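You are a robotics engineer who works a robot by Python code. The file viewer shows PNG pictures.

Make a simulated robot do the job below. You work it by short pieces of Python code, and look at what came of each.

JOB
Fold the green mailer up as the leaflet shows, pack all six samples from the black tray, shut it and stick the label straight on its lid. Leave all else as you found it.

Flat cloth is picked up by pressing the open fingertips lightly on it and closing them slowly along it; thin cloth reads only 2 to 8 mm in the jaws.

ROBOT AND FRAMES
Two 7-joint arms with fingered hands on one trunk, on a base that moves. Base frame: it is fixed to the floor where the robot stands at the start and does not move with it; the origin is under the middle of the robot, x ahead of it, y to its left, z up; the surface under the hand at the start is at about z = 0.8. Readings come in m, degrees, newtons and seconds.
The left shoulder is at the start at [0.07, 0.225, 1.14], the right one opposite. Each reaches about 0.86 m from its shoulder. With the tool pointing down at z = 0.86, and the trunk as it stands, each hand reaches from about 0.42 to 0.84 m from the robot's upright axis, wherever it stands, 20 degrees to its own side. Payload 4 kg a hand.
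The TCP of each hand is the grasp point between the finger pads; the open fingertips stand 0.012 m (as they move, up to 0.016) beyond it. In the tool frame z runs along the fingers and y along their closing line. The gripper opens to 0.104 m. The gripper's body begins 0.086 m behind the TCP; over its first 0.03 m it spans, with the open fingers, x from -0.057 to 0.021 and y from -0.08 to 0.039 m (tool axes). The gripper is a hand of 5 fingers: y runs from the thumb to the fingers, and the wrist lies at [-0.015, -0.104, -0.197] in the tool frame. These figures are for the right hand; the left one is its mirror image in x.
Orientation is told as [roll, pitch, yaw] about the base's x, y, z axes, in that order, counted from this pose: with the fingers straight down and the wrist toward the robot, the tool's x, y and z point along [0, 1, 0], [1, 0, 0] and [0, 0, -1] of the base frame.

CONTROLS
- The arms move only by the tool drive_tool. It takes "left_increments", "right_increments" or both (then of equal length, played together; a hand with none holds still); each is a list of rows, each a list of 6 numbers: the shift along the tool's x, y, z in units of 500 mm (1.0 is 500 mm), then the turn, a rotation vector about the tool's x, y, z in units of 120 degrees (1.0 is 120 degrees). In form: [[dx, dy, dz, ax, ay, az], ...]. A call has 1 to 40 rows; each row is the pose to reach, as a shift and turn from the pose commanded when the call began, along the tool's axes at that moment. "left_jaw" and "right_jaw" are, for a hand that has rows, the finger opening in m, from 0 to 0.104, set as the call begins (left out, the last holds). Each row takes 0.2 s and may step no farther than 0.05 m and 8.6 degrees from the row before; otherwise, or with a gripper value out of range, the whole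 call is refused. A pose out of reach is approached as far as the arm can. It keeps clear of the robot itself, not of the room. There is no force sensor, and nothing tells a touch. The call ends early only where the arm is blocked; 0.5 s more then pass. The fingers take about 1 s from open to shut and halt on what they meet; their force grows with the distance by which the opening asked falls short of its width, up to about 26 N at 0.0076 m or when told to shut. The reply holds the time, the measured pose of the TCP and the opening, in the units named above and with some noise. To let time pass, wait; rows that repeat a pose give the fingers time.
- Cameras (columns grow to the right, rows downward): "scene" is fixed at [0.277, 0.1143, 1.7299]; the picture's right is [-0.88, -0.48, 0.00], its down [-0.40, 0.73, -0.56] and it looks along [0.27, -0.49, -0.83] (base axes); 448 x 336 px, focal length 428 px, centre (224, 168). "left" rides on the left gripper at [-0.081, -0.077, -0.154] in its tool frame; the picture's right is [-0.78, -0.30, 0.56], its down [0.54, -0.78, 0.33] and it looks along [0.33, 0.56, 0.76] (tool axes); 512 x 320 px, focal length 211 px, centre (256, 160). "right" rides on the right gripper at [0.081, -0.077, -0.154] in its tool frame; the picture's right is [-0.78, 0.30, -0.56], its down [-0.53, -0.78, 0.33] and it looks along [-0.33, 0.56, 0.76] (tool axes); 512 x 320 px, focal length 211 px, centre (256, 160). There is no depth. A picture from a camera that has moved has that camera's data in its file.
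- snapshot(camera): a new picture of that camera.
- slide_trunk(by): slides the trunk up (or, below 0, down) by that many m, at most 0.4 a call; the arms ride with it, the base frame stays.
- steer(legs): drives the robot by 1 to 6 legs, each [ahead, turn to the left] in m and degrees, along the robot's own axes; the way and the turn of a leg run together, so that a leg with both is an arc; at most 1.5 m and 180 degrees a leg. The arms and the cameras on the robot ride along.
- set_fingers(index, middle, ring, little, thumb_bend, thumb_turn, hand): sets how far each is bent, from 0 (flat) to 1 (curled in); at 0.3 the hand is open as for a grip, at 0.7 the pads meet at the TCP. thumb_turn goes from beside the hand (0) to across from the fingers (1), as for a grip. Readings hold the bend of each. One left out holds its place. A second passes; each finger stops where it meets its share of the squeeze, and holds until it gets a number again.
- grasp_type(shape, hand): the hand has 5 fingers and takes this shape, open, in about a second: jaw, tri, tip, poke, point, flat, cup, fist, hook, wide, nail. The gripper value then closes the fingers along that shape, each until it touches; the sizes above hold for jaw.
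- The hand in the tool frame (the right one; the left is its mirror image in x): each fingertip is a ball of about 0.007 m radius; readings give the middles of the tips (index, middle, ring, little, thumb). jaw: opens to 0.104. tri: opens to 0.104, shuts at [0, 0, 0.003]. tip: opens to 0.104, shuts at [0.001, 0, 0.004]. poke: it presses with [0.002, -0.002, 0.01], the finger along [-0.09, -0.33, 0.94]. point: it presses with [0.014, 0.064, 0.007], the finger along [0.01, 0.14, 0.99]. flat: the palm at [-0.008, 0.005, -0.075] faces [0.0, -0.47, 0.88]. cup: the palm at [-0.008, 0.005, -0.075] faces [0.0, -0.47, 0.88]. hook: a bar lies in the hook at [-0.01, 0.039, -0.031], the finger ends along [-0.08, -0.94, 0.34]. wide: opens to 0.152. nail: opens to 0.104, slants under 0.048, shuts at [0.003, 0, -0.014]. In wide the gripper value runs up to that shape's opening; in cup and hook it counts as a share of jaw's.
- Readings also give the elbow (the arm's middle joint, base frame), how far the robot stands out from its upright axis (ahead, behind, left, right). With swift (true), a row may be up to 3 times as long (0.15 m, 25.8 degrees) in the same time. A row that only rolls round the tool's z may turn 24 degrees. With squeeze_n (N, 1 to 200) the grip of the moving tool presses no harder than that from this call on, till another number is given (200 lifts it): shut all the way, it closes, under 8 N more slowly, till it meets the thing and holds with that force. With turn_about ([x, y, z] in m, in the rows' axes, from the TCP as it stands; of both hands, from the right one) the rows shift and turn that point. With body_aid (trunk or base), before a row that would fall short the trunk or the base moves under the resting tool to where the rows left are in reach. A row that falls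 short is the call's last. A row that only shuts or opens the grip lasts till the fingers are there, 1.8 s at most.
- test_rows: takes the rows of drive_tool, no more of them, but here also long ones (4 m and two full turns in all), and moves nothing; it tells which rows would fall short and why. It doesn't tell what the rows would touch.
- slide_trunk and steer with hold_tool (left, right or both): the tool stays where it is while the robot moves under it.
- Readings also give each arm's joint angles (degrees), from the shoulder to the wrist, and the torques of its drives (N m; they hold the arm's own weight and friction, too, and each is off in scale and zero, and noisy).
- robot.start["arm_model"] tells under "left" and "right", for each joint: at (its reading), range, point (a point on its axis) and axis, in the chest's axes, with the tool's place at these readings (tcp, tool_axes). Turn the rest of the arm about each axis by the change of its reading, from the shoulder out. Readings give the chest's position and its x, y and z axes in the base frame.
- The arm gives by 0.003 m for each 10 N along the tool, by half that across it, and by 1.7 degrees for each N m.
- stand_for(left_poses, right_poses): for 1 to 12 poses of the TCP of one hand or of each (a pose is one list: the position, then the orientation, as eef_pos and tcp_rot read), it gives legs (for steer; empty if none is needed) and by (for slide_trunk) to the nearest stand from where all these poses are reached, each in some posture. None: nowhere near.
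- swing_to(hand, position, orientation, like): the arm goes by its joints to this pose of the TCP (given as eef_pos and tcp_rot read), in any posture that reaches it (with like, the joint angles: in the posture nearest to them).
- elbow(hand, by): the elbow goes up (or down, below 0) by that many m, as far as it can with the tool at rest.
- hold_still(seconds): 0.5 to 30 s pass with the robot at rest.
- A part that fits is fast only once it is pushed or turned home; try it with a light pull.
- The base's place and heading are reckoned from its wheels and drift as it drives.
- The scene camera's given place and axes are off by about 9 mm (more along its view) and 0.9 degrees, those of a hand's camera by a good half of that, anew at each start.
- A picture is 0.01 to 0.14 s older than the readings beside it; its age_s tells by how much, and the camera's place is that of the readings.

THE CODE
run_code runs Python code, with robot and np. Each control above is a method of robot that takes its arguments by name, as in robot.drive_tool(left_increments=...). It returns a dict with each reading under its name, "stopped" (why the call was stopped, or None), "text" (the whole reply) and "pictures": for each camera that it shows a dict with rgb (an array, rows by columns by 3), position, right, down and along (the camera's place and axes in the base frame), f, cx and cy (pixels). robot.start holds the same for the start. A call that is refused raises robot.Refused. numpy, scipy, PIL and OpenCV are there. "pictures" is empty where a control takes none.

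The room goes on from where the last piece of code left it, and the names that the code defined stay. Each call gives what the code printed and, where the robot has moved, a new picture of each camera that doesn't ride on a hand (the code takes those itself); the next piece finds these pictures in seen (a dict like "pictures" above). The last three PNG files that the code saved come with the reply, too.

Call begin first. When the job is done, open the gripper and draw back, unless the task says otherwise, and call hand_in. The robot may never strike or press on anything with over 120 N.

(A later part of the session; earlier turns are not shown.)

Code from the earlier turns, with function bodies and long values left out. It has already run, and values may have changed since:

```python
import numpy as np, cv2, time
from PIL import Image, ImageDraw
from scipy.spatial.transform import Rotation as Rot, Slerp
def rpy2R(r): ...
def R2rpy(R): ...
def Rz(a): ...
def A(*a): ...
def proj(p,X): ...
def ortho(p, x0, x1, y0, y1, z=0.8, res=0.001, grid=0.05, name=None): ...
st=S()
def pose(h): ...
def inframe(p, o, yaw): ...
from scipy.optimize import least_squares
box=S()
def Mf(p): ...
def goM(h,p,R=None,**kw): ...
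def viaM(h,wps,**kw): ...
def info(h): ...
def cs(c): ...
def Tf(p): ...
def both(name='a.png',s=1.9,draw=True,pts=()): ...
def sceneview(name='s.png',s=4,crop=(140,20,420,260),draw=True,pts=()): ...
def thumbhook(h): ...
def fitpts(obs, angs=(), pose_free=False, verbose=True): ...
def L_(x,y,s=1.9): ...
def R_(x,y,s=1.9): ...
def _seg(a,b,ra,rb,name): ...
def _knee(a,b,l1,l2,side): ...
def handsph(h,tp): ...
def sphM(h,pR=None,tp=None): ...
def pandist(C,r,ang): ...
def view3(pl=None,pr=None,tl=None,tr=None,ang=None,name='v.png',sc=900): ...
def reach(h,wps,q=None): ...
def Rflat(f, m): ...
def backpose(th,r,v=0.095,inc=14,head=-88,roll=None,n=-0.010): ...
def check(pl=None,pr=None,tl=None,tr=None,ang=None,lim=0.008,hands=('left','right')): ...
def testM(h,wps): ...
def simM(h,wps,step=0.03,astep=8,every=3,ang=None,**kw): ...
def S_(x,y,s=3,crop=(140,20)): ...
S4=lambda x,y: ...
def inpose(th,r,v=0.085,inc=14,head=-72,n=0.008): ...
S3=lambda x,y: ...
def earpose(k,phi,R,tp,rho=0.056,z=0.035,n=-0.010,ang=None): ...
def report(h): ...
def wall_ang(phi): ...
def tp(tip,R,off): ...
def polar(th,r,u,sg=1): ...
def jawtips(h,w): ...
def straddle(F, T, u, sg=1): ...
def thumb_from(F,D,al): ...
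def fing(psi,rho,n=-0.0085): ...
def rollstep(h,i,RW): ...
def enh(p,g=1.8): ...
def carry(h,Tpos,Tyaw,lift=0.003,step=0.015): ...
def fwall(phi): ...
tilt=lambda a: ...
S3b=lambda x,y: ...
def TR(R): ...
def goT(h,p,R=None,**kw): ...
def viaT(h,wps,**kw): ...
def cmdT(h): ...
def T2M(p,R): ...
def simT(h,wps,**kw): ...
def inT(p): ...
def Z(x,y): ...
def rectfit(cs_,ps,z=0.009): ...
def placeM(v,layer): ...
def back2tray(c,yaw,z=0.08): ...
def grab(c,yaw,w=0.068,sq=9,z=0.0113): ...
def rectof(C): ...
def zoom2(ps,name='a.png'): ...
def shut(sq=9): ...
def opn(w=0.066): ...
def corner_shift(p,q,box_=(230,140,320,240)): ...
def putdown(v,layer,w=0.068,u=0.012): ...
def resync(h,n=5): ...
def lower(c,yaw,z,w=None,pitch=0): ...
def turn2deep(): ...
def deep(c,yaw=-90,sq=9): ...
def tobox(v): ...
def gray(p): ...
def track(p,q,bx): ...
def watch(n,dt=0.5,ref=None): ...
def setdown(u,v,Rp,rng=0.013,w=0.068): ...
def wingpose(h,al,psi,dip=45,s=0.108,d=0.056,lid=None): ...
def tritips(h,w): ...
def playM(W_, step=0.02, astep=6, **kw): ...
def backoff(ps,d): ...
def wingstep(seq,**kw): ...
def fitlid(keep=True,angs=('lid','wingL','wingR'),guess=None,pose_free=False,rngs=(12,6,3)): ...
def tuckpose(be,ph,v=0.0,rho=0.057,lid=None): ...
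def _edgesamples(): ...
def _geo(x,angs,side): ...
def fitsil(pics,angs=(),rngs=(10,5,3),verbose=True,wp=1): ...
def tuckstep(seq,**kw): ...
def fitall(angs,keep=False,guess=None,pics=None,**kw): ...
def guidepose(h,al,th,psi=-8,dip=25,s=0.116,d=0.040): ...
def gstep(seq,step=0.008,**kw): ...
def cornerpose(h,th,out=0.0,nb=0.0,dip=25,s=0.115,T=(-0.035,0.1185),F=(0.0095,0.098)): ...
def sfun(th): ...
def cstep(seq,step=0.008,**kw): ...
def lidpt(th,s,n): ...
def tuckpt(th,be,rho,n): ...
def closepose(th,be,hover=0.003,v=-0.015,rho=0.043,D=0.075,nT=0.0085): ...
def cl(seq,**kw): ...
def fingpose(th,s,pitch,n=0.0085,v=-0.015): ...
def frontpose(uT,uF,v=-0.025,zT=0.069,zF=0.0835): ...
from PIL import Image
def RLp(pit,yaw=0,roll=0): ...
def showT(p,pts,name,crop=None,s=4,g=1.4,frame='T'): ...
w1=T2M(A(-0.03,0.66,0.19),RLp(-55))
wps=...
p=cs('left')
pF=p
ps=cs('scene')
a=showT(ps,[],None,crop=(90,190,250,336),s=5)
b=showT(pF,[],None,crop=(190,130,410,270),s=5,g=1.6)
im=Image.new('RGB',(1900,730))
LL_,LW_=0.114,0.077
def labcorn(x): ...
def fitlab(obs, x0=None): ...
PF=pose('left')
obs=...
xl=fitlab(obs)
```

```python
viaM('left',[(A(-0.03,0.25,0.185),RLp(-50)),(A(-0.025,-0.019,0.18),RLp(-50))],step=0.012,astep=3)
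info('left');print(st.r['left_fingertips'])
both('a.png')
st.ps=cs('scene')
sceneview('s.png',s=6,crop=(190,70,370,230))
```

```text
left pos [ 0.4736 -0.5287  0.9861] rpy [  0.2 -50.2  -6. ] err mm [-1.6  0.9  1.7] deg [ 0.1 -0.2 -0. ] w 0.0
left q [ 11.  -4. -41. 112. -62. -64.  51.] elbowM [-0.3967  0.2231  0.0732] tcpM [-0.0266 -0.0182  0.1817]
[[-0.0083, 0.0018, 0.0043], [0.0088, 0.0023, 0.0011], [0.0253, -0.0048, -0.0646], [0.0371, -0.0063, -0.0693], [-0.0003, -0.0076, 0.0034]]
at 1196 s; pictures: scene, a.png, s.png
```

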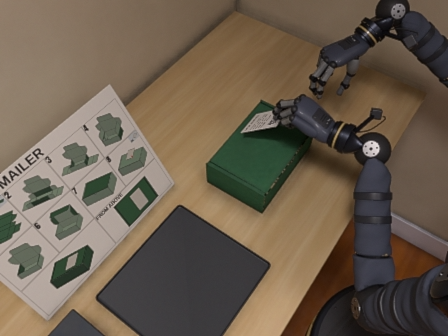

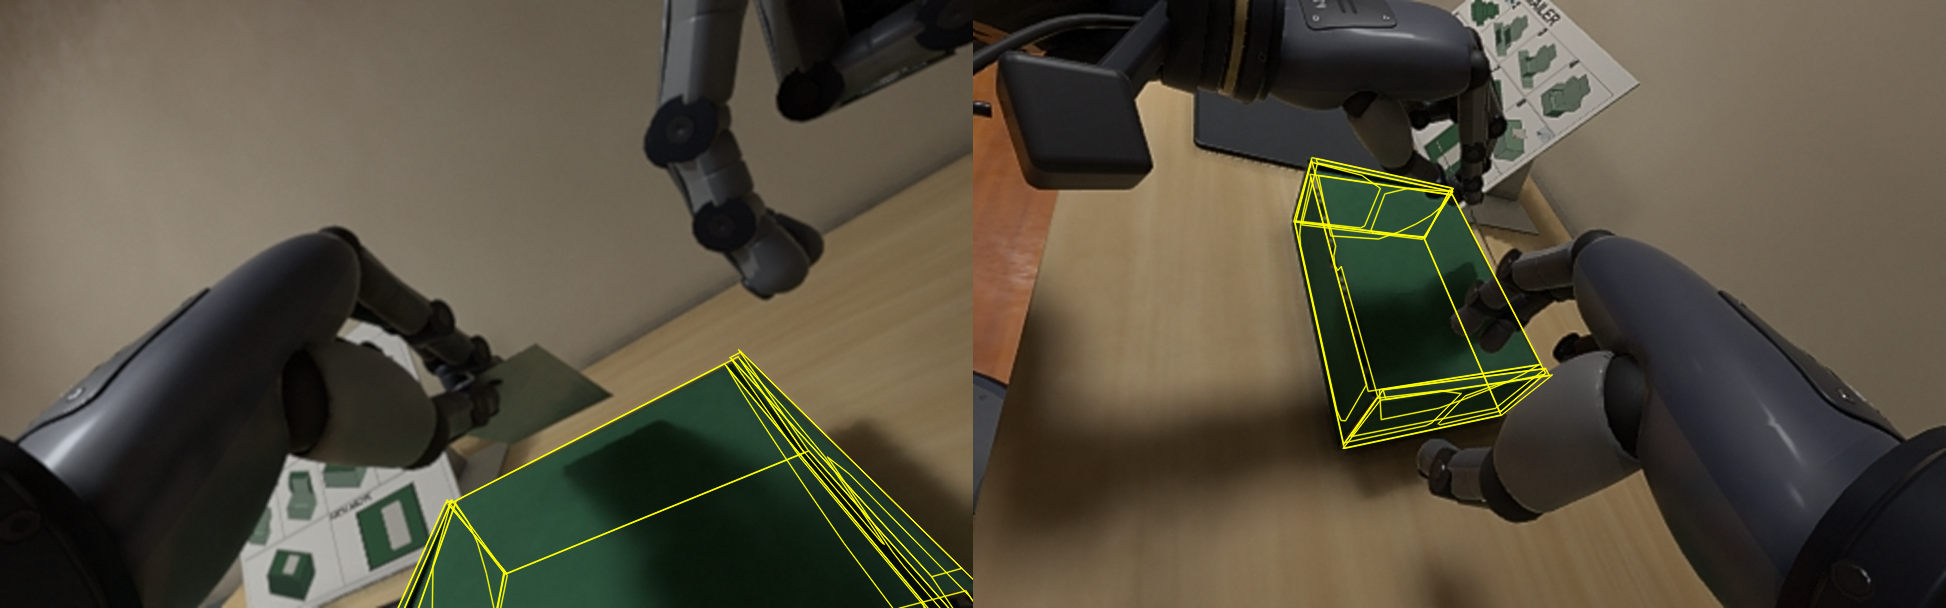

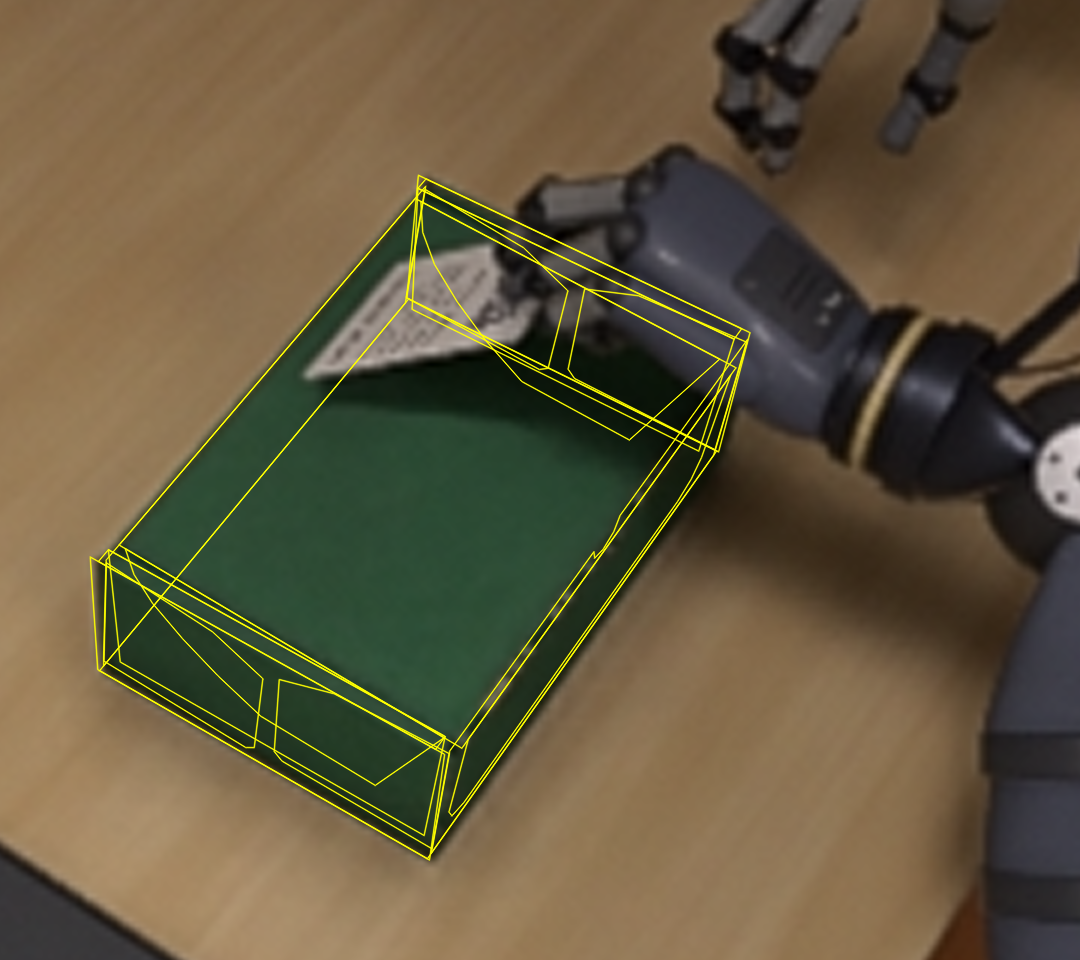

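```python
RPr=rpy2R([0,0,85])
view=(A(0.06,-0.11,0.17),RPr)
press=(A(0.037,-0.019,0.091),RPr)
simM('right',[(A(-0.04,-0.17,0.19),rpy2R([5,-8,70])),view,(A(0.05,-0.019,0.15),RPr),press],every=2)
print(testM('right',[(A(-0.04,-0.17,0.19),rpy2R([5,-8,70])),view,(A(0.05,-0.019,0.15),RPr),press]))
for pit in (-45,-50,-55):
  for z in (0.11,0.105,0.10):
    print(pit,z,check(pl=(A(-0.043,-0.021,z),RLp(pit)),pr=press))
```

```text
0 [ 44.  27. -22.  91.  81. -88. -35.]  [-0.34 -0.24  0.19] LR 84(i1,m1)
2 [ 55.  23. -28.  78.  82. -95. -46.]  [-0.3  -0.22  0.23] LR 85(i1,m1)
4 [ 64.  14. -34.  60.  78. -95. -58.]  [-0.25 -0.18  0.27] LR 70(iT,iT)
6 [ 76.   2. -39.  31.  75. -92. -75.]  [-0.21 -0.11  0.33] LR 74(iT,i2)
8 [ 73.  -1. -40.  36.  74. -90. -70.]  [-0.22 -0.1   0.31] LR 54(iT,i2)
10 [ 71.  -4. -41.  38.  72. -87. -66.]  [-0.22 -0.08  0.3 ] LR 49(m1,palm)
12 [ 66.  -3. -42.  41.  72. -84. -67.]  [-0.22 -0.08  0.28] LR 31(palm,cam)
13 [ 64.  -3. -43.  42.  71. -83. -68.]  [-0.23 -0.08  0.26] LR 28(palm,cam) | r-lid:mT-3,iT-2,tT-1,m2+2
every row is in reach
-45 0.11 LR 54(m1,palm) | r-lid:mT-3,iT-2,tT-1,m2+2
-45 0.105 LR 56(m1,palm) | r-lid:mT-3,iT-2,tT-1,m2+2
-45 0.1 LR 58(m1,palm) | l-lid:tT+7 | r-lid:mT-3,iT-2,tT-1,m2+2
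-50 0.11 LR 57(m2,palm) | r-lid:mT-3,iT-2,tT-1,m2+2
-50 0.105 LR 59(m2,palm) | r-lid:mT-3,iT-2,tT-1,m2+2
-50 0.1 LR 61(mT,i2) | l-front:t1+6 | l-lid:tT+7 | r-lid:mT-3,iT-2,tT-1,m2+2
-55 0.11 LR 61(mT,i2) | r-lid:mT-3,iT-2,tT-1,m2+2
-55 0.105 LR 61(mT,i2) | l-front:t1+8 | r-lid:mT-3,iT-2,tT-1,m2+2
-55 0.1 LR 61(mT,i2) | l-front:t1+3,t2+7 | l-lid:tT+7,t2+7,t1+8 | r-lid:mT-3,iT-2,tT-1,m2+2
at 1196 s; pictures: scene
```

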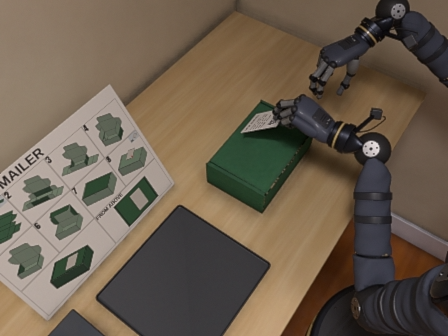

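```python
def labview(pts=(),cl=(230,165,335,250),cs_=(235,100,290,145)):
    st.cl,st.cs_=cl,cs_
    b=showT(st.pl,pts,None,crop=cl,s=10,g=1.8,frame='M')
    a=showT(st.ps,pts,None,crop=cs_,s=16,g=1.3,frame='M')
    im=Image.new('RGB',(b.width+a.width,max(a.height,b.height)));im.paste(b,(0,0));im.paste(a,(b.width,0));im.save('l.png');st.off=b.width
def lp(k,x,y,w=1): return (st.pl,st.PL,k,st.cl[0]+x/10,st.cl[1]+y/10,w)
def sp(k,x,y,w=1): return (st.ps,st.PL,k,st.cs_[0]+(x-st.off)/16,st.cs_[1]+y/16,w)
def labM(x,P=None):
    P=P or pose('left');return Mf(P[0]+labcorn(x)@P[1].T)
st.PL=pose('left')
labview(labM(xl))
print(np.round(labM(xl),4))
```

```text
[[-0.0367 -0.0561  0.1857]
 [ 0.0503 -0.0513  0.1122]
 [ 0.0498  0.0255  0.1166]
 [-0.0372  0.0208  0.1901]]
at 1196 s; pictures: l.png
```

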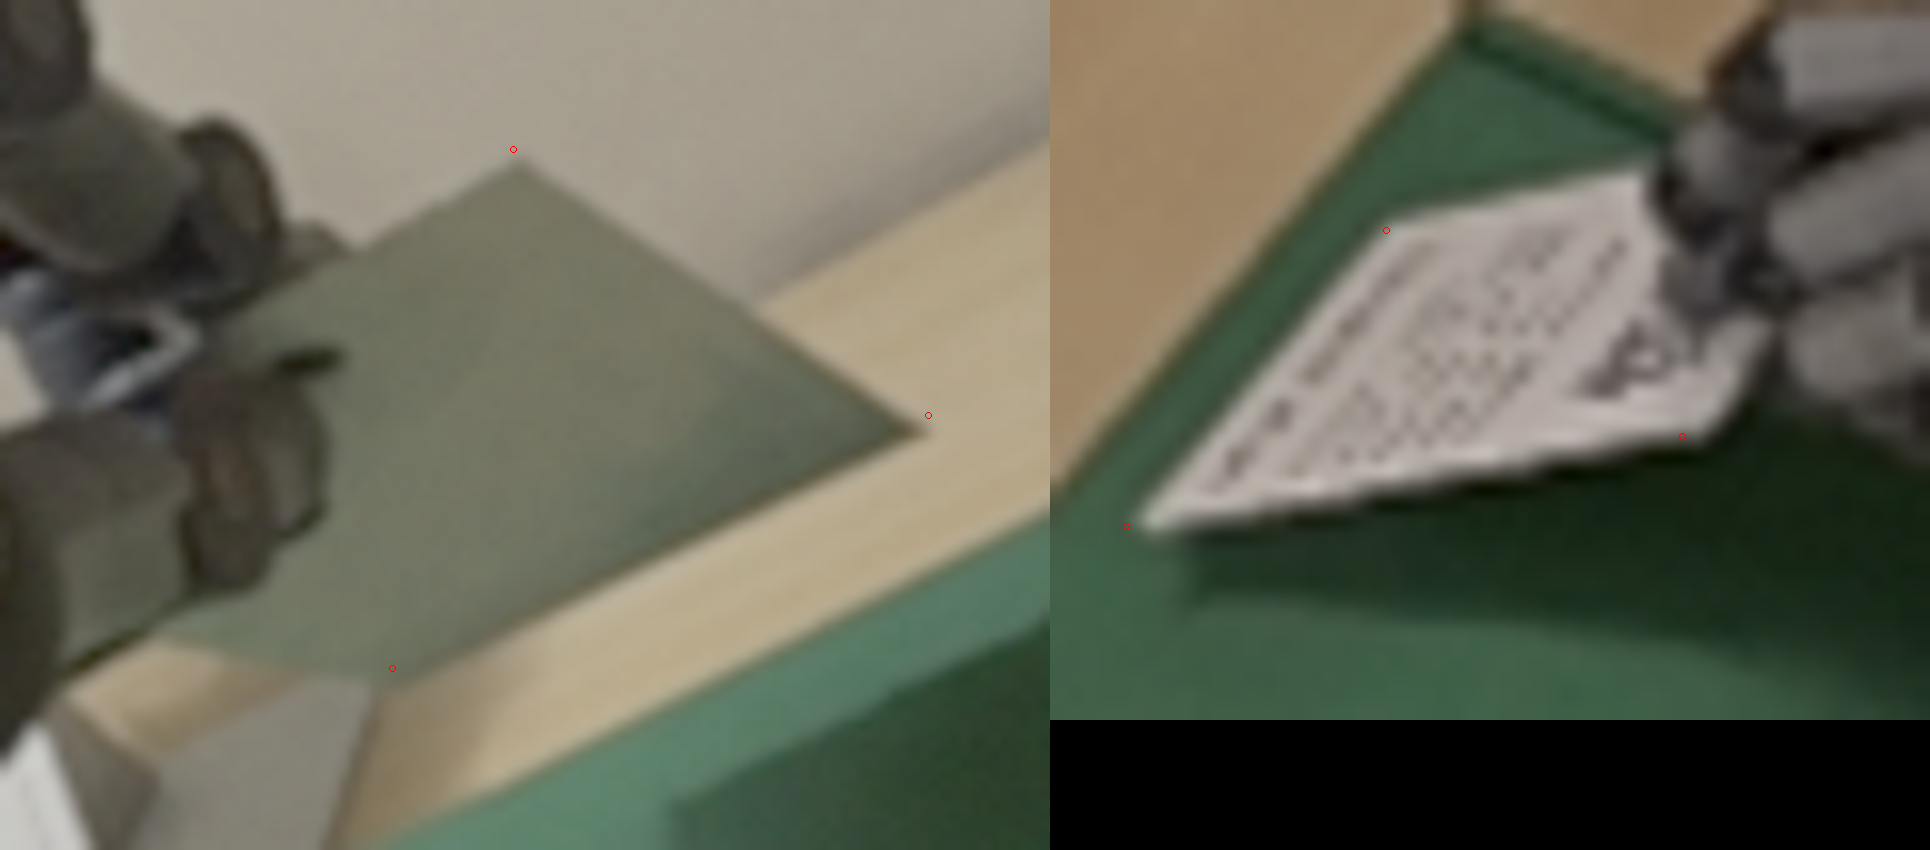

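```python
xl=fitlab([lp(0,521,159),lp(1,932,433),lp(2,400,690),sp(1,1392,222),sp(2,1133,533),sp(3,1703,440)],xl)
print(np.round(labM(xl),4))
def handfor(x,far,slope,yaw=0):
    Rl=Rot.from_rotvec(x[3:6]).as_matrix()
    RM=Rz(yaw)@rpy2R([0,-(90-slope),0])   # label frame in M
    Rh=RM@Rl.T
    ft=x[:3]+Rl@A(0,0,LL_)
    return np.array(far)-Rh@ft,Rh
hp=handfor(xl,(0.057,-0.0193,0.092),38)
print(hp[0],R2rpy(hp[1]))
goM('left',hp[0],hp[1],step=0.006,astep=2)
print(np.round(labM(xl),4));print(st.r['left_fingertips']);info('left')
```

```text
res [ 0.12 -0.09  0.24 -0.52 -0.29 -0.25  0.12  1.05  0.37  0.41 -0.45  0.41]
near-edge mid [ 0.0001 -0.0035 -0.0125] rot [0.7 2.5 1.4]
[[-0.0378 -0.0566  0.1851]
 [ 0.0489 -0.0514  0.1112]
 [ 0.0475  0.0255  0.115 ]
 [-0.0391  0.0203  0.1889]]
[-0.0208 -0.0199  0.1574] [ -4.3612 -52.645    2.3287]
left pos [ 0.478  -0.5292  0.9621] rpy [ -4.3 -52.9  -3.6] err mm [-1.2  1.7  0.3] deg [ 0.  -0.3 -0. ] w 0.0
[[-0.0343 -0.0562  0.1624]
 [ 0.0558 -0.0562  0.0926]
 [ 0.0559  0.0208  0.0926]
 [-0.0342  0.0208  0.1624]]
[[-0.0083, 0.0018, 0.0043], [0.0088, 0.0023, 0.0011], [0.0253, -0.0048, -0.0646], [0.0371, -0.0063, -0.0693], [-0.0003, -0.0076, 0.0034]]
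left q [ 14.   4. -47. 109. -64. -66.  65.] elbowM [-0.3726  0.2599  0.0751] tcpM [-0.0222 -0.0183  0.1577]
at 1198 s; pictures: scene
```

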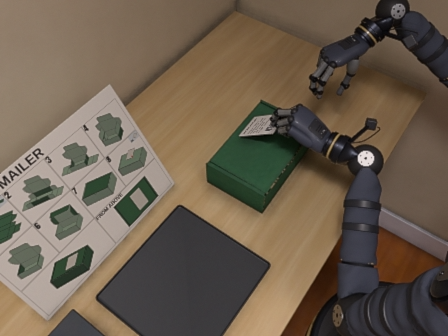

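```python
RPr=rpy2R([0,0,70])
wv=[(A(-0.02,-0.18,0.18),rpy2R([5,-8,62])),(A(0.07,-0.13,0.16),RPr)]
simM('right',wv,every=1)
viaM('right',wv,step=0.02,astep=5)
info('right')
both('a.png',draw=False)
st.ps=cs('scene');st.PL=pose('left')
showT(st.pr,labM(xl),'r.png',crop=(140,20,380,200),s=6,g=1.4,frame='M')
labview(labM(xl),cs_=(230,105,285,150))
```

```text
0 [ 43.  27. -22.  91.  80. -87. -33.]  [-0.35 -0.23  0.19] LR 92(i1,m1)
1 [ 49.  25. -25.  84.  79. -89. -38.]  [-0.32 -0.23  0.21] LR 99(i2,iT)
2 [ 54.  23. -27.  76.  78. -90. -42.]  [-0.3  -0.22  0.23] LR 106(i2,iT)
3 [ 58.  20. -30.  70.  76. -90. -46.]  [-0.28 -0.2   0.24] LR 96(i2,iT)
4 [ 62.  16. -33.  62.  74. -89. -50.]  [-0.26 -0.18  0.26] LR 91(iT,iT)
5 [ 66.  11. -35.  53.  72. -88. -55.]  [-0.25 -0.16  0.27] LR 91(iT,iT)
6 [ 71.   6. -37.  41.  70. -86. -61.]  [-0.23 -0.14  0.3 ] LR 98(iT,i2)
right pos [ 0.5581 -0.6511  0.9647] rpy [ 0.2  0.2 64.1] err mm [-0.3 -1.4  0.3] deg [-0.1  0.3 -0.1] w 0.0503
right q [ 71.   6. -37.  40.  70. -86. -61.] elbowM [-0.2547 -0.2539  0.3023] tcpM [ 0.0699 -0.1314  0.1603]
at 1200 s; pictures: scene, a.png, r.png, l.png
```

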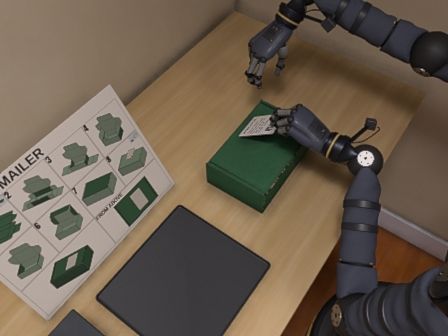

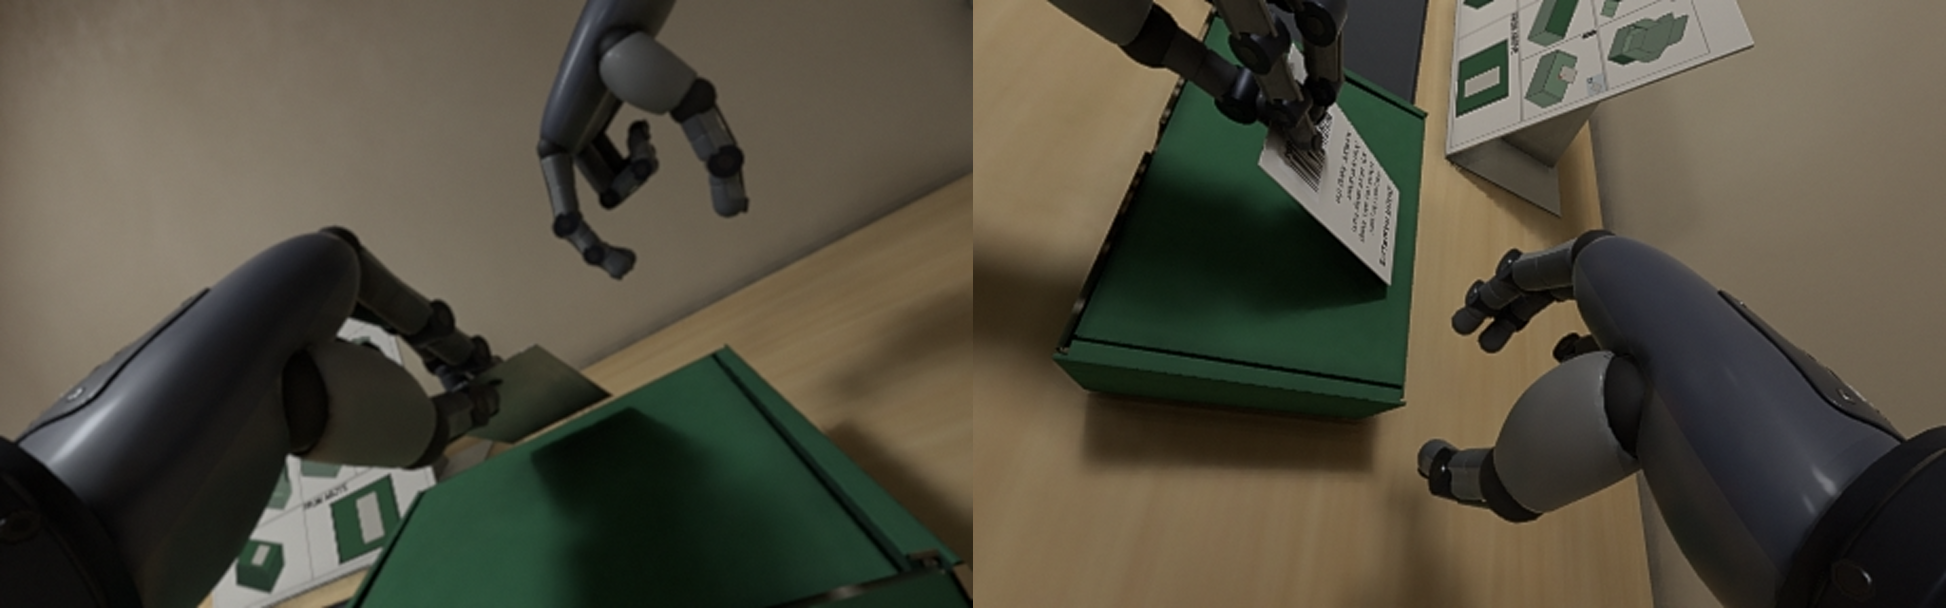

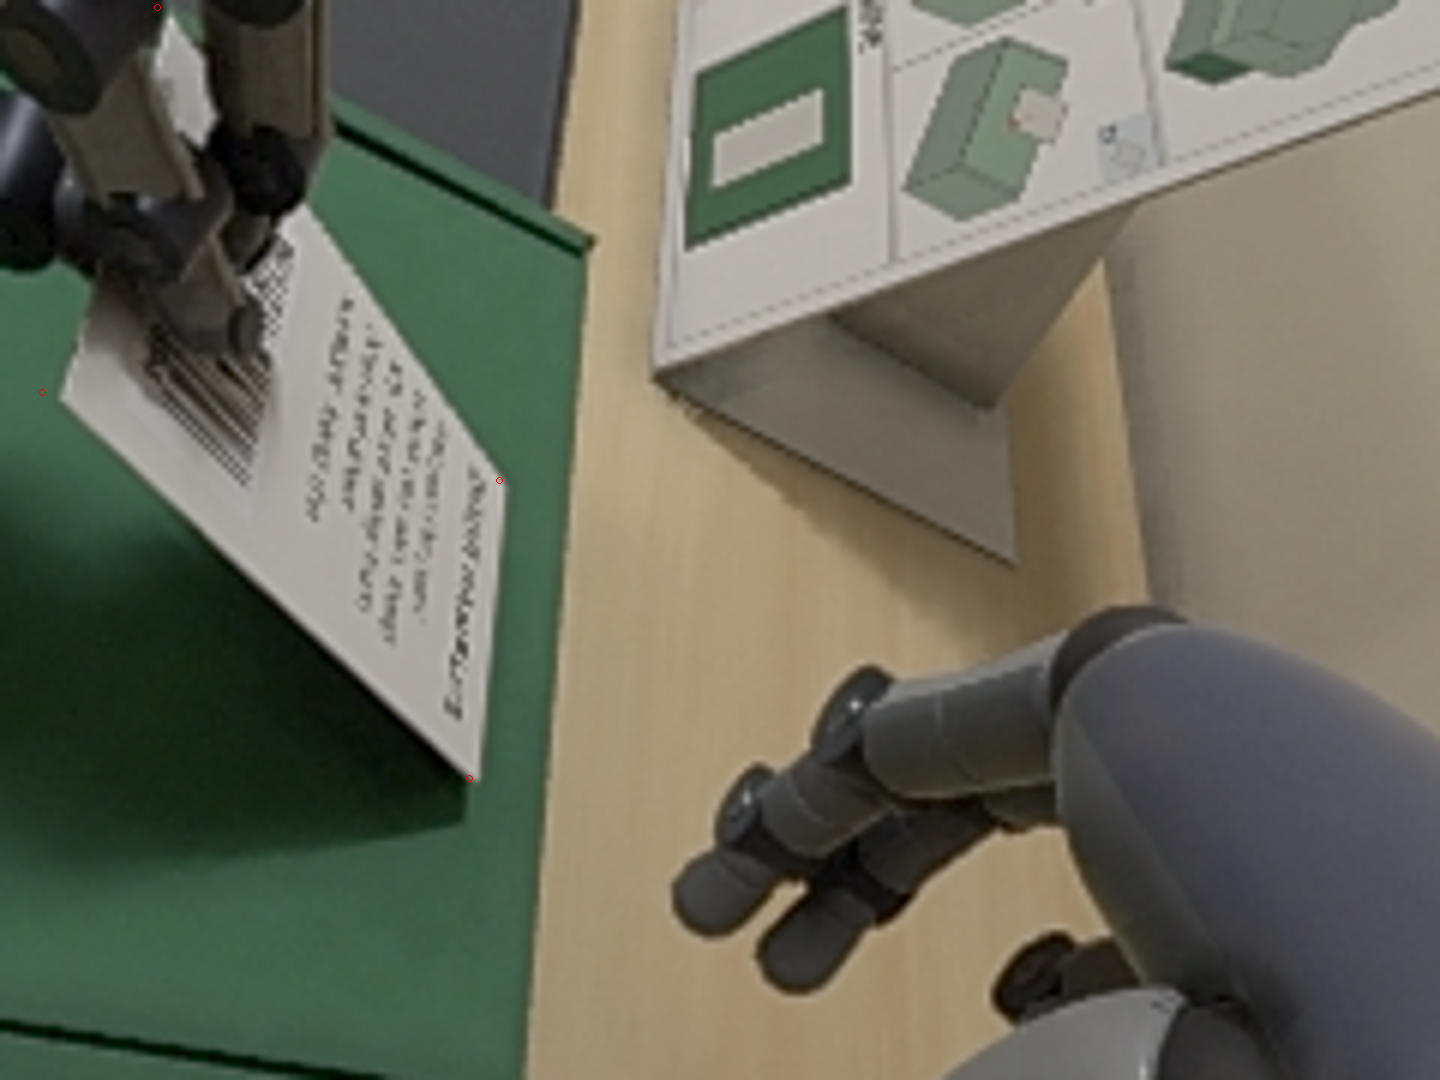

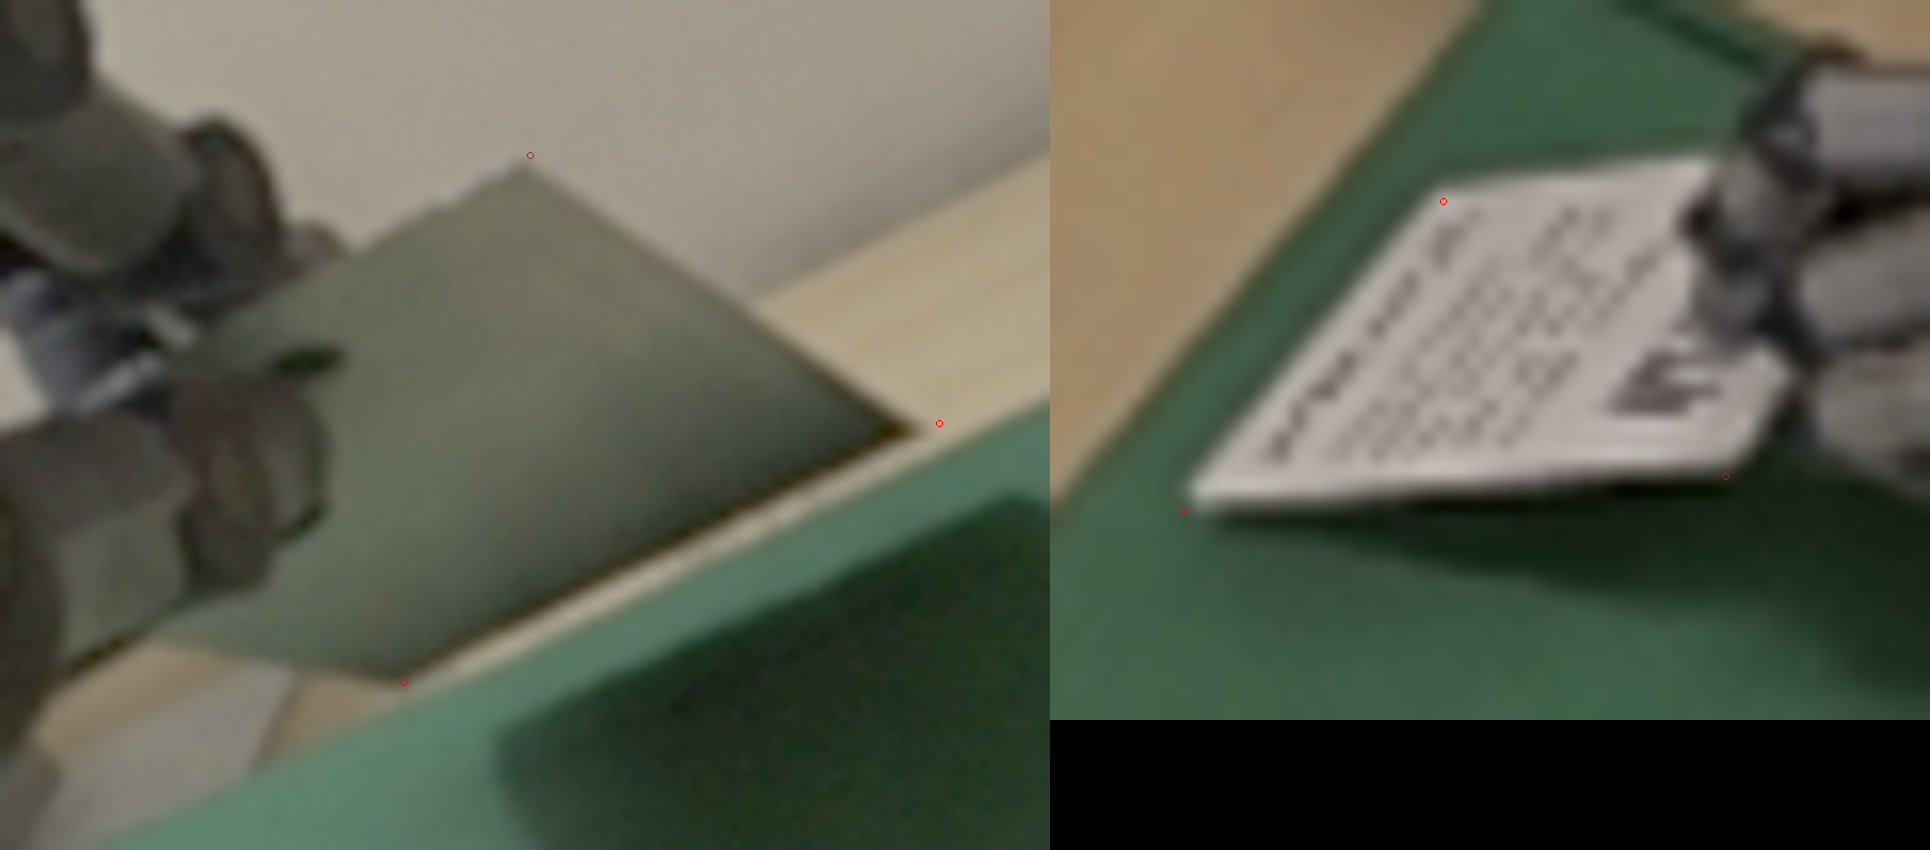

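```python
def rp(k,x,y,w=1,cr=(140,20),s=6): return (st.pr,st.PL,k,cr[0]+x/s,cr[1]+y/s,w)
ob=[lp(0,521,159),lp(1,928,434),lp(2,405,686),sp(1,1440,190),sp(2,1180,505),sp(3,1740,467),rp(0,61,400),rp(1,477,786),rp(2,507,485)]
x2=fitlab(ob,xl);print(np.round(labM(x2),4))
x3=fitlab(ob[3:],xl);print(np.round(labM(x3),4))
try:
    fitall([],keep=True)
except Exception as e: print('err',e)
q=inframe(st.pr,box.o,box.yaw)
im=ortho(q,-0.11,0.11,-0.15,0.15,z=0.081,res=0.0003,grid=0.02,name='o.png')
```

```text
res [ 0.94 -0.31  0.96 -0.91  0.14 -0.24 -0.49  0.81 -0.39  0.5  -1.72  0.56 -0.19 -0.45 -0.19 -1.18 -0.43 -0.33]
near-edge mid [ 0.0008 -0.0028 -0.0107] rot [0.9 2.5 1.2]
[[-0.0322 -0.0553  0.1618]
 [ 0.0577 -0.0552  0.0917]
 [ 0.0574  0.0218  0.0915]
 [-0.0325  0.0217  0.1616]]
res [-0.07 -0.14  0.23 -0.23 -1.03 -0.32 -0.26  0.14  0.3  -0.37 -0.5   0.08]
near-edge mid [-0.0014 -0.0016 -0.0118] rot [1.  2.6 0.6]
[[-0.0321 -0.0574  0.1637]
 [ 0.0577 -0.0571  0.0935]
 [ 0.0569  0.0199  0.0928]
 [-0.033   0.0196  0.163 ]]
box T [0.0222 0.1269] yaw 1.2 {} [42, 101, 181] med 0.53
at 1200 s; pictures: a.png, s.png, o.png
```

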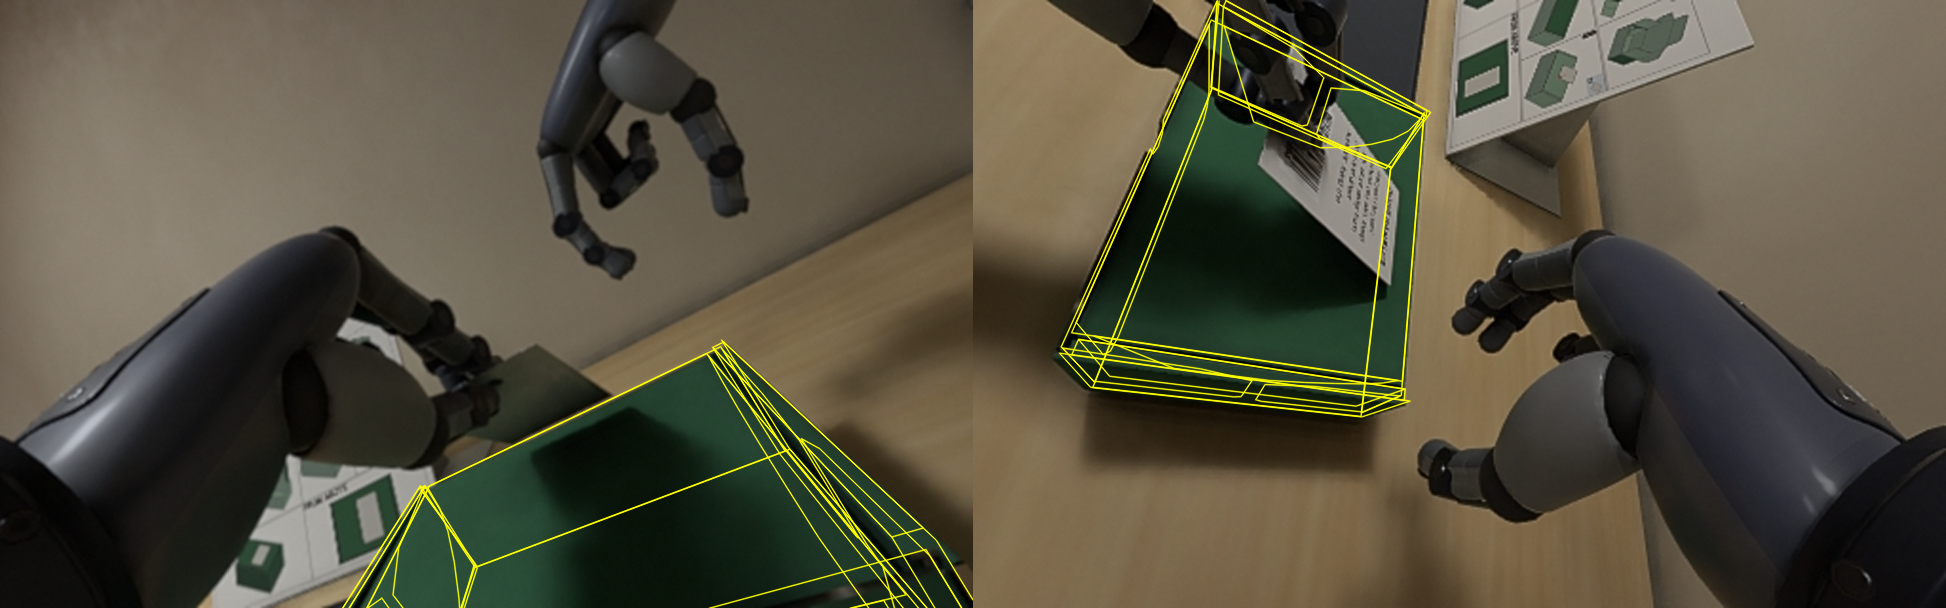

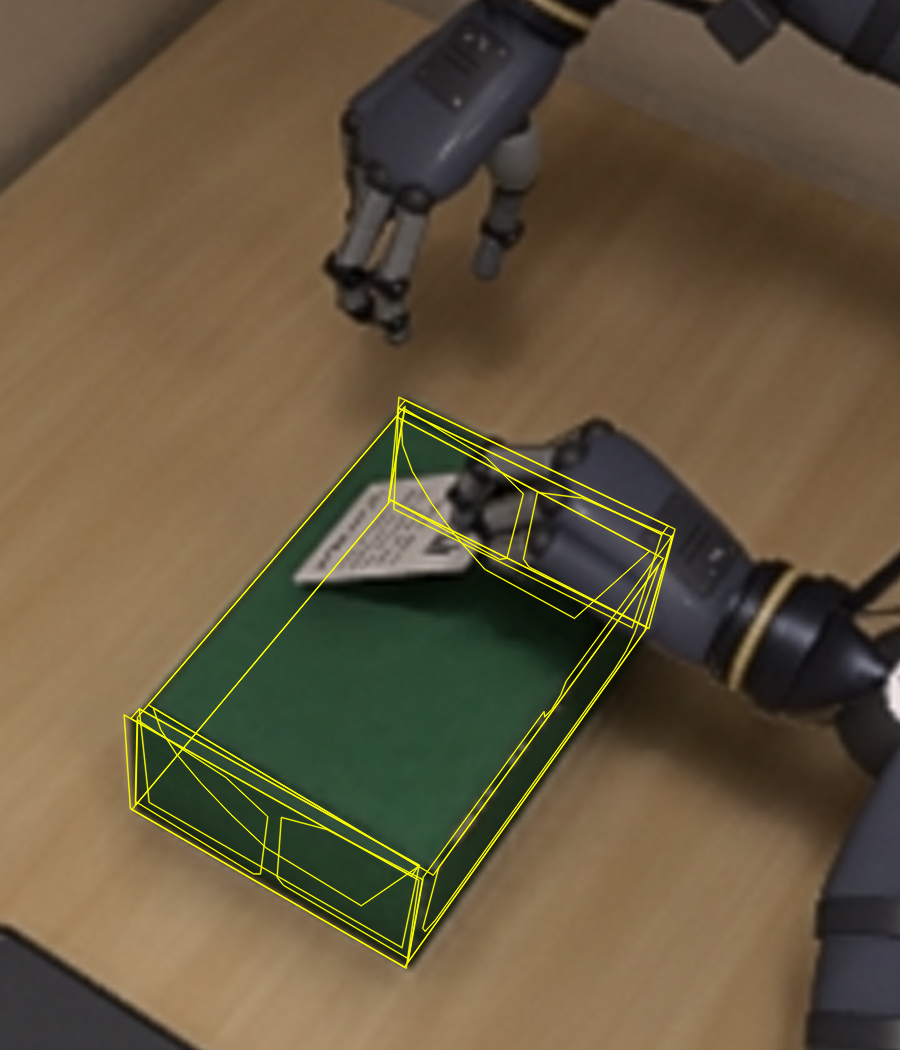

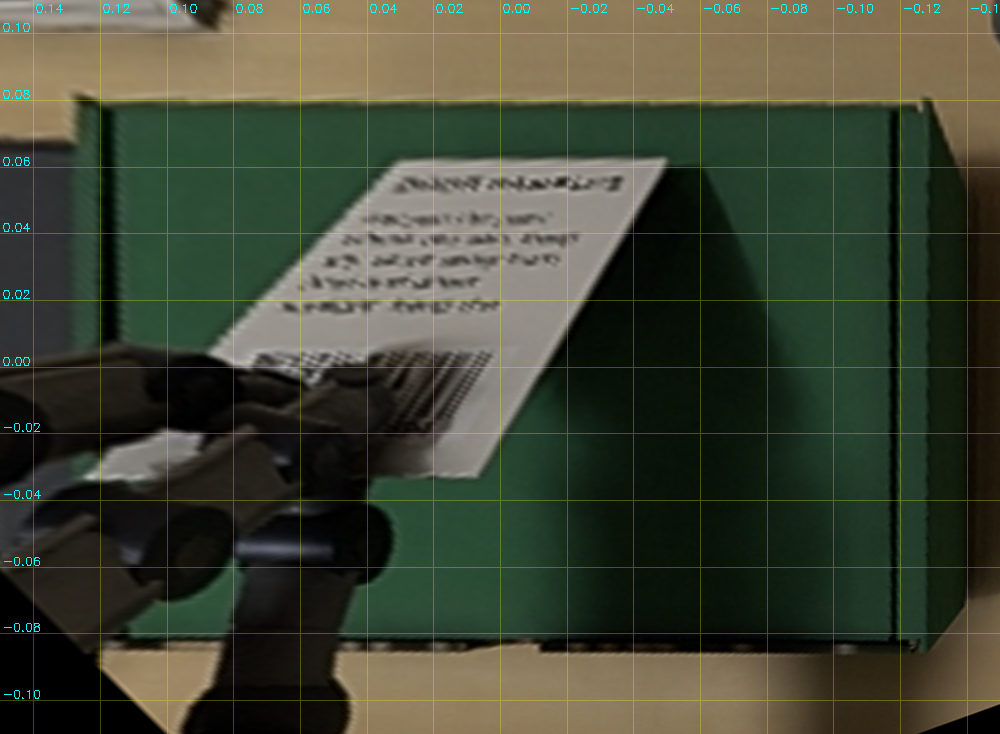

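```python
xl=x3
FAR=A(0.0555,-0.0203,0.0805);YW=-0.8
def gocomp(h,p,R,n=1,**kw):
    e=st.__dict__.setdefault('e_'+h,np.zeros(3))
    goM(h,p-e,R,**kw)
    for i in range(n):
        d=Mf(pose(h)[0])-p
        if np.linalg.norm(d[:2])<0.0007: break
        e[:2]+=0.8*d[:2];goM(h,p-e,R,**dict(kw,quiet=True))
    print('at',np.round(Mf(pose(h)[0]),4),'want',np.round(p,4))
hp=handfor(xl,FAR+A(0,0,0.006),38,YW)
gocomp('left',hp[0],hp[1],n=2,step=0.003)
print(np.round(labM(xl),4))
hp=handfor(xl,FAR,38,YW)
gocomp('left',hp[0],hp[1],n=0,step=0.002)
print(np.round(labM(xl),4))
def look(z=0.0805):
    st.pl=cs('left');st.pr=cs('right');st.PL=pose('left')
    q=inframe(st.pr,box.o,box.yaw)
    ortho(q,-0.10,0.10,-0.135,0.135,z=z,res=0.0003,grid=0.02,name='o.png')
    o_=Image.open('o.png');b=showT(st.pl,[],None,crop=(215,150,365,261),s=6,g=1.8)
    im=Image.new('RGB',(o_.width+b.width,max(o_.height,b.height)));im.paste(o_,(0,0));im.paste(b,(o_.width,0));im.save('o.png')
    print(st.r['left_fingertips'],st.r['left_gripper_width'])
look()
```

```text
left pos [ 0.4753 -0.527   0.9568] rpy [ -3.8 -53.2  -5.1] err mm [-1.   2.1  1.6] deg [-0.2 -0.2  0.2] w 0.0
at [-0.0244 -0.0181  0.1524] want [-0.0239 -0.0183  0.1508]
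[[-0.0353 -0.0574  0.1583]
 [ 0.0549 -0.0585  0.0886]
 [ 0.0557  0.0185  0.0883]
 [-0.0345  0.0196  0.1581]]
left pos [ 0.4753 -0.529   0.9496] rpy [ -3.8 -53.3  -5.3] err mm [-1.6  2.2  0.4] deg [-0.2 -0.3  0. ] w 0.0
at [-0.0249 -0.0184  0.1452] want [-0.0239 -0.0183  0.1448]
[[-0.0359 -0.0576  0.1511]
 [ 0.0544 -0.059   0.0815]
 [ 0.0554  0.018   0.0813]
 [-0.0348  0.0194  0.1509]]
[[-0.0083, 0.0018, 0.0043], [0.0088, 0.0023, 0.0011], [0.0253, -0.0048, -0.0646], [0.0371, -0.0063, -0.0693], [-0.0003, -0.0076, 0.0034]] 0.0
at 1203 s; pictures: scene, o.png
```

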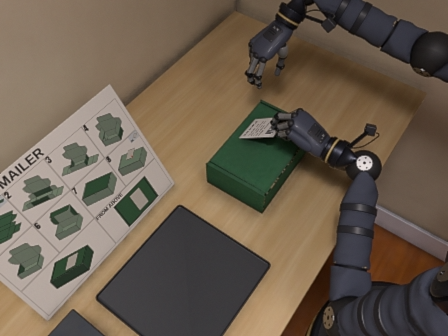

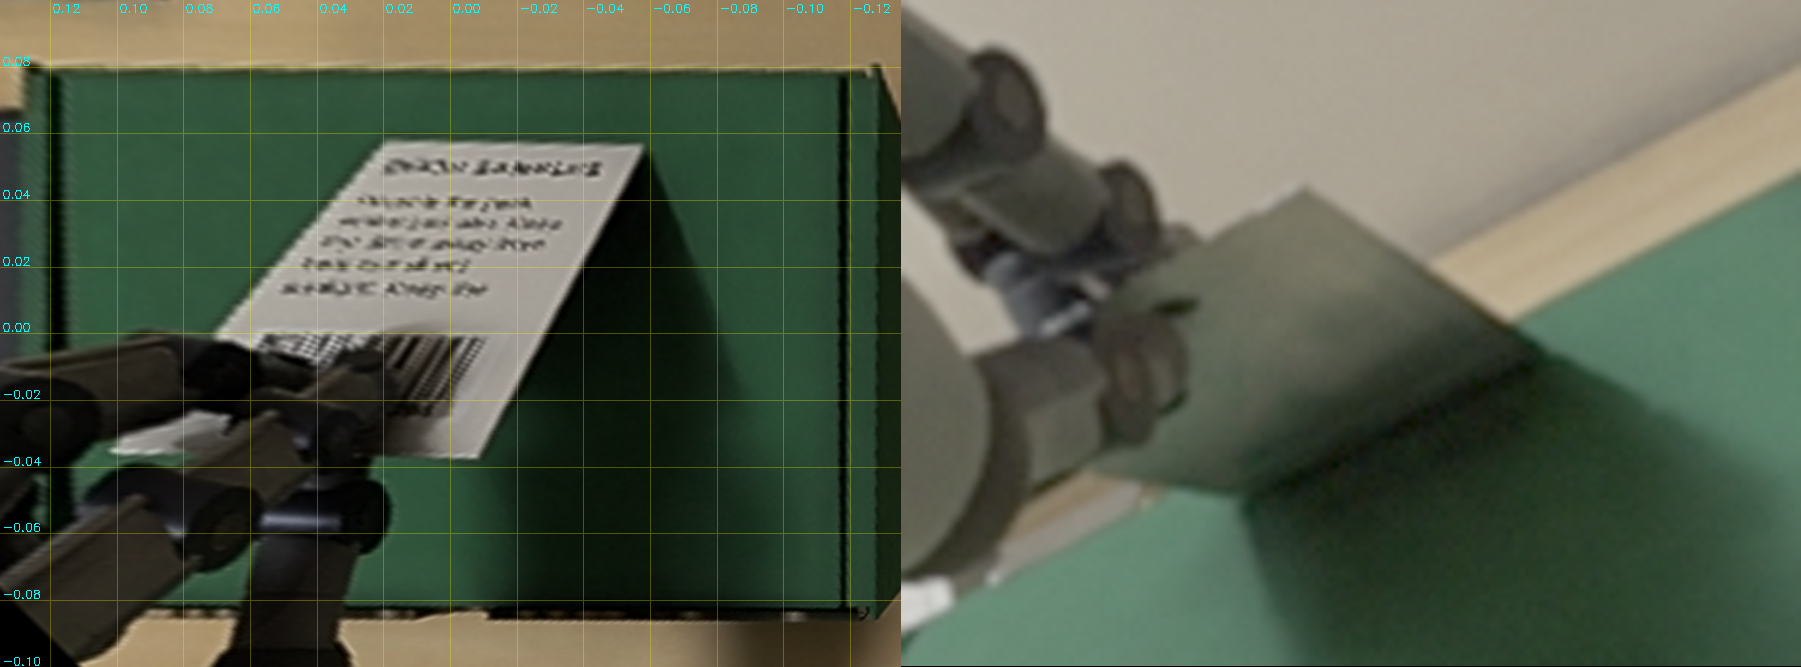

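```python
YW=-0.5
H0=handfor(xl,FAR,38,YW)
def arc(s):
    return H0[0]+Rz(YW)@(0.099*A(np.cos(np.radians(38))-np.cos(np.radians(s)),0,np.sin(np.radians(s))-np.sin(np.radians(38))))
for s_ in (35,31,27):
    gocomp('left',arc(s_),H0[1],n=0,step=0.002)
look()
```

```text
left pos [ 0.4729 -0.5286  0.9459] rpy [ -3.9 -53.2  -5.3] err mm [-0.8  2.7  0.8] deg [-0.2 -0.2 -0.4] w 0.0
at [-0.0274 -0.0182  0.1415] want [-0.027  -0.0187  0.1407]
left pos [ 0.4697 -0.5293  0.94  ] rpy [ -3.8 -53.4  -5.3] err mm [-0.3  1.6  0.7] deg [-0.2 -0.4 -0.3] w 0.0
at [-0.0305 -0.0192  0.1356] want [-0.0308 -0.0187  0.1349]
left pos [ 0.466  -0.5278  0.9337] rpy [ -3.9 -53.3  -5.3] err mm [-0.7  2.7  0.5] deg [-0.3 -0.3 -0.4] w 0.0
at [-0.0343 -0.0181  0.1293] want [-0.0341 -0.0187  0.1288]
[[-0.0082, 0.0023, 0.0035], [0.0088, 0.0023, 0.0011], [0.0253, -0.0048, -0.0646], [0.0371, -0.0063, -0.0693], [-0.0003, -0.0076, 0.0034]] 0.0
at 1206 s; pictures: scene, o.png
```

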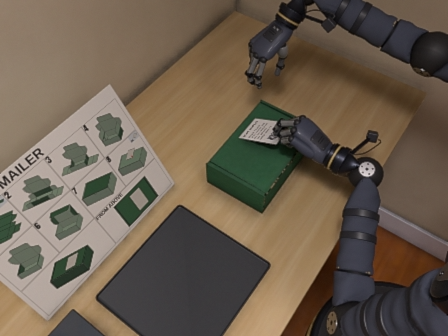

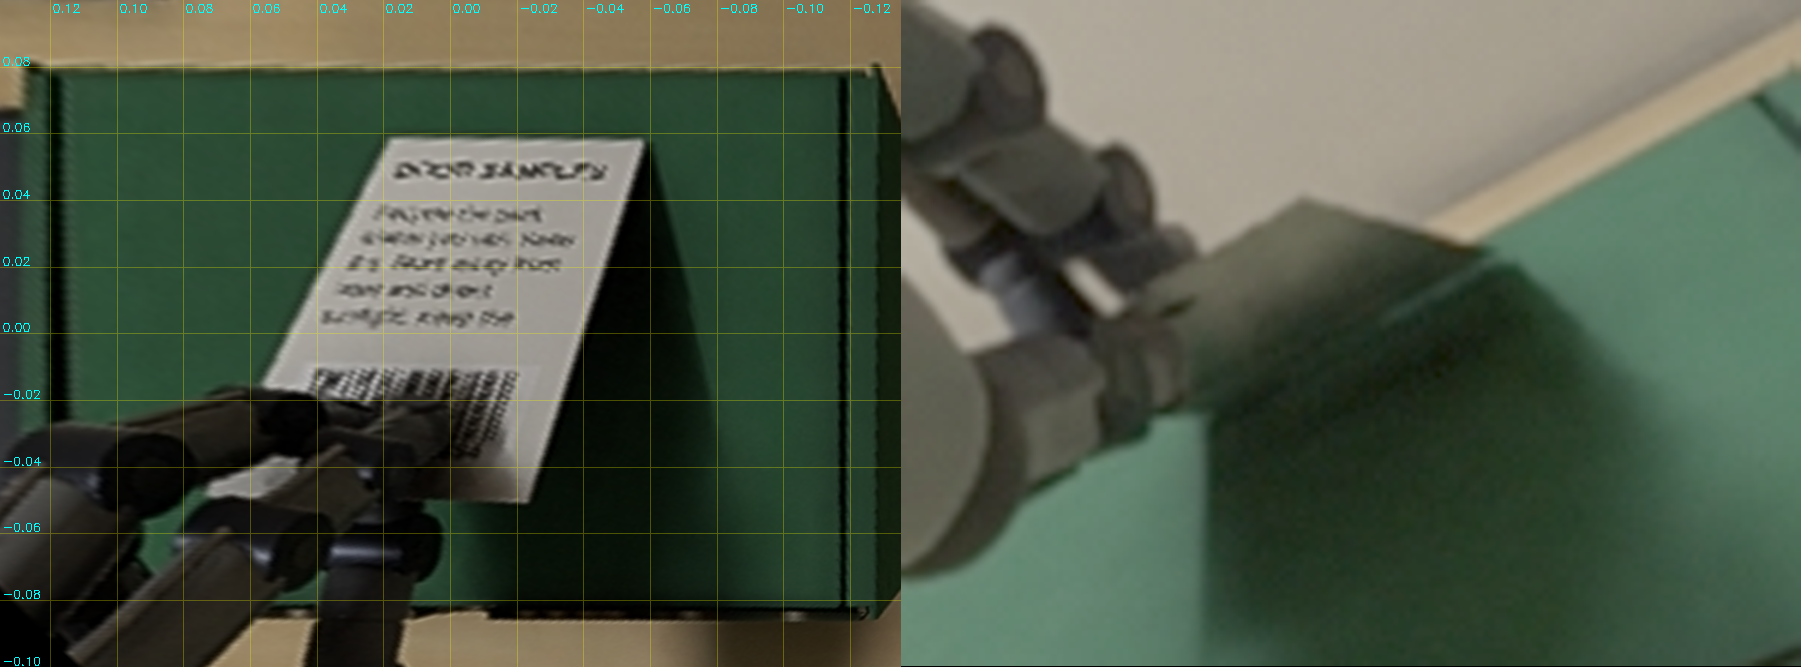

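```python
for s_ in (23,19,15):
    gocomp('left',arc(s_),H0[1],n=0,step=0.002)
print(check());info('left')
look()
```

```text
left pos [ 0.463  -0.528   0.9287] rpy [ -3.9 -53.3  -5.3] err mm [-0.8  2.2  1.7] deg [-0.3 -0.3 -0.4] w 0.0
at [-0.0373 -0.0186  0.1243] want [-0.037  -0.0186  0.1226]
left pos [ 0.4595 -0.5293  0.921 ] rpy [ -3.9 -53.3  -5.3] err mm [-1.8  0.6  0.5] deg [-0.3 -0.3 -0.4] w 0.0
at [-0.0406 -0.0203  0.1166] want [-0.0395 -0.0186  0.1161]
left pos [ 0.4587 -0.528   0.9159] rpy [ -3.9 -53.3  -5.3] err mm [-0.6  1.7  2. ] deg [-0.3 -0.3 -0.4] w 0.0
at [-0.0415 -0.0191  0.1115] want [-0.0415 -0.0186  0.1095]
LR 122(iT,iT)
left q [ 12.   8. -52. 106. -68. -66.  74.] elbowM [-0.3796  0.2856  0.0731] tcpM [-0.0415 -0.0191  0.1115]
[[-0.0082, 0.0023, 0.0035], [0.0088, 0.0023, 0.0011], [0.0253, -0.0048, -0.0646], [0.0371, -0.0063, -0.0693], [0.0014, -0.0093, 0.0028]] 0.0
at 1210 s; pictures: scene, o.png
```

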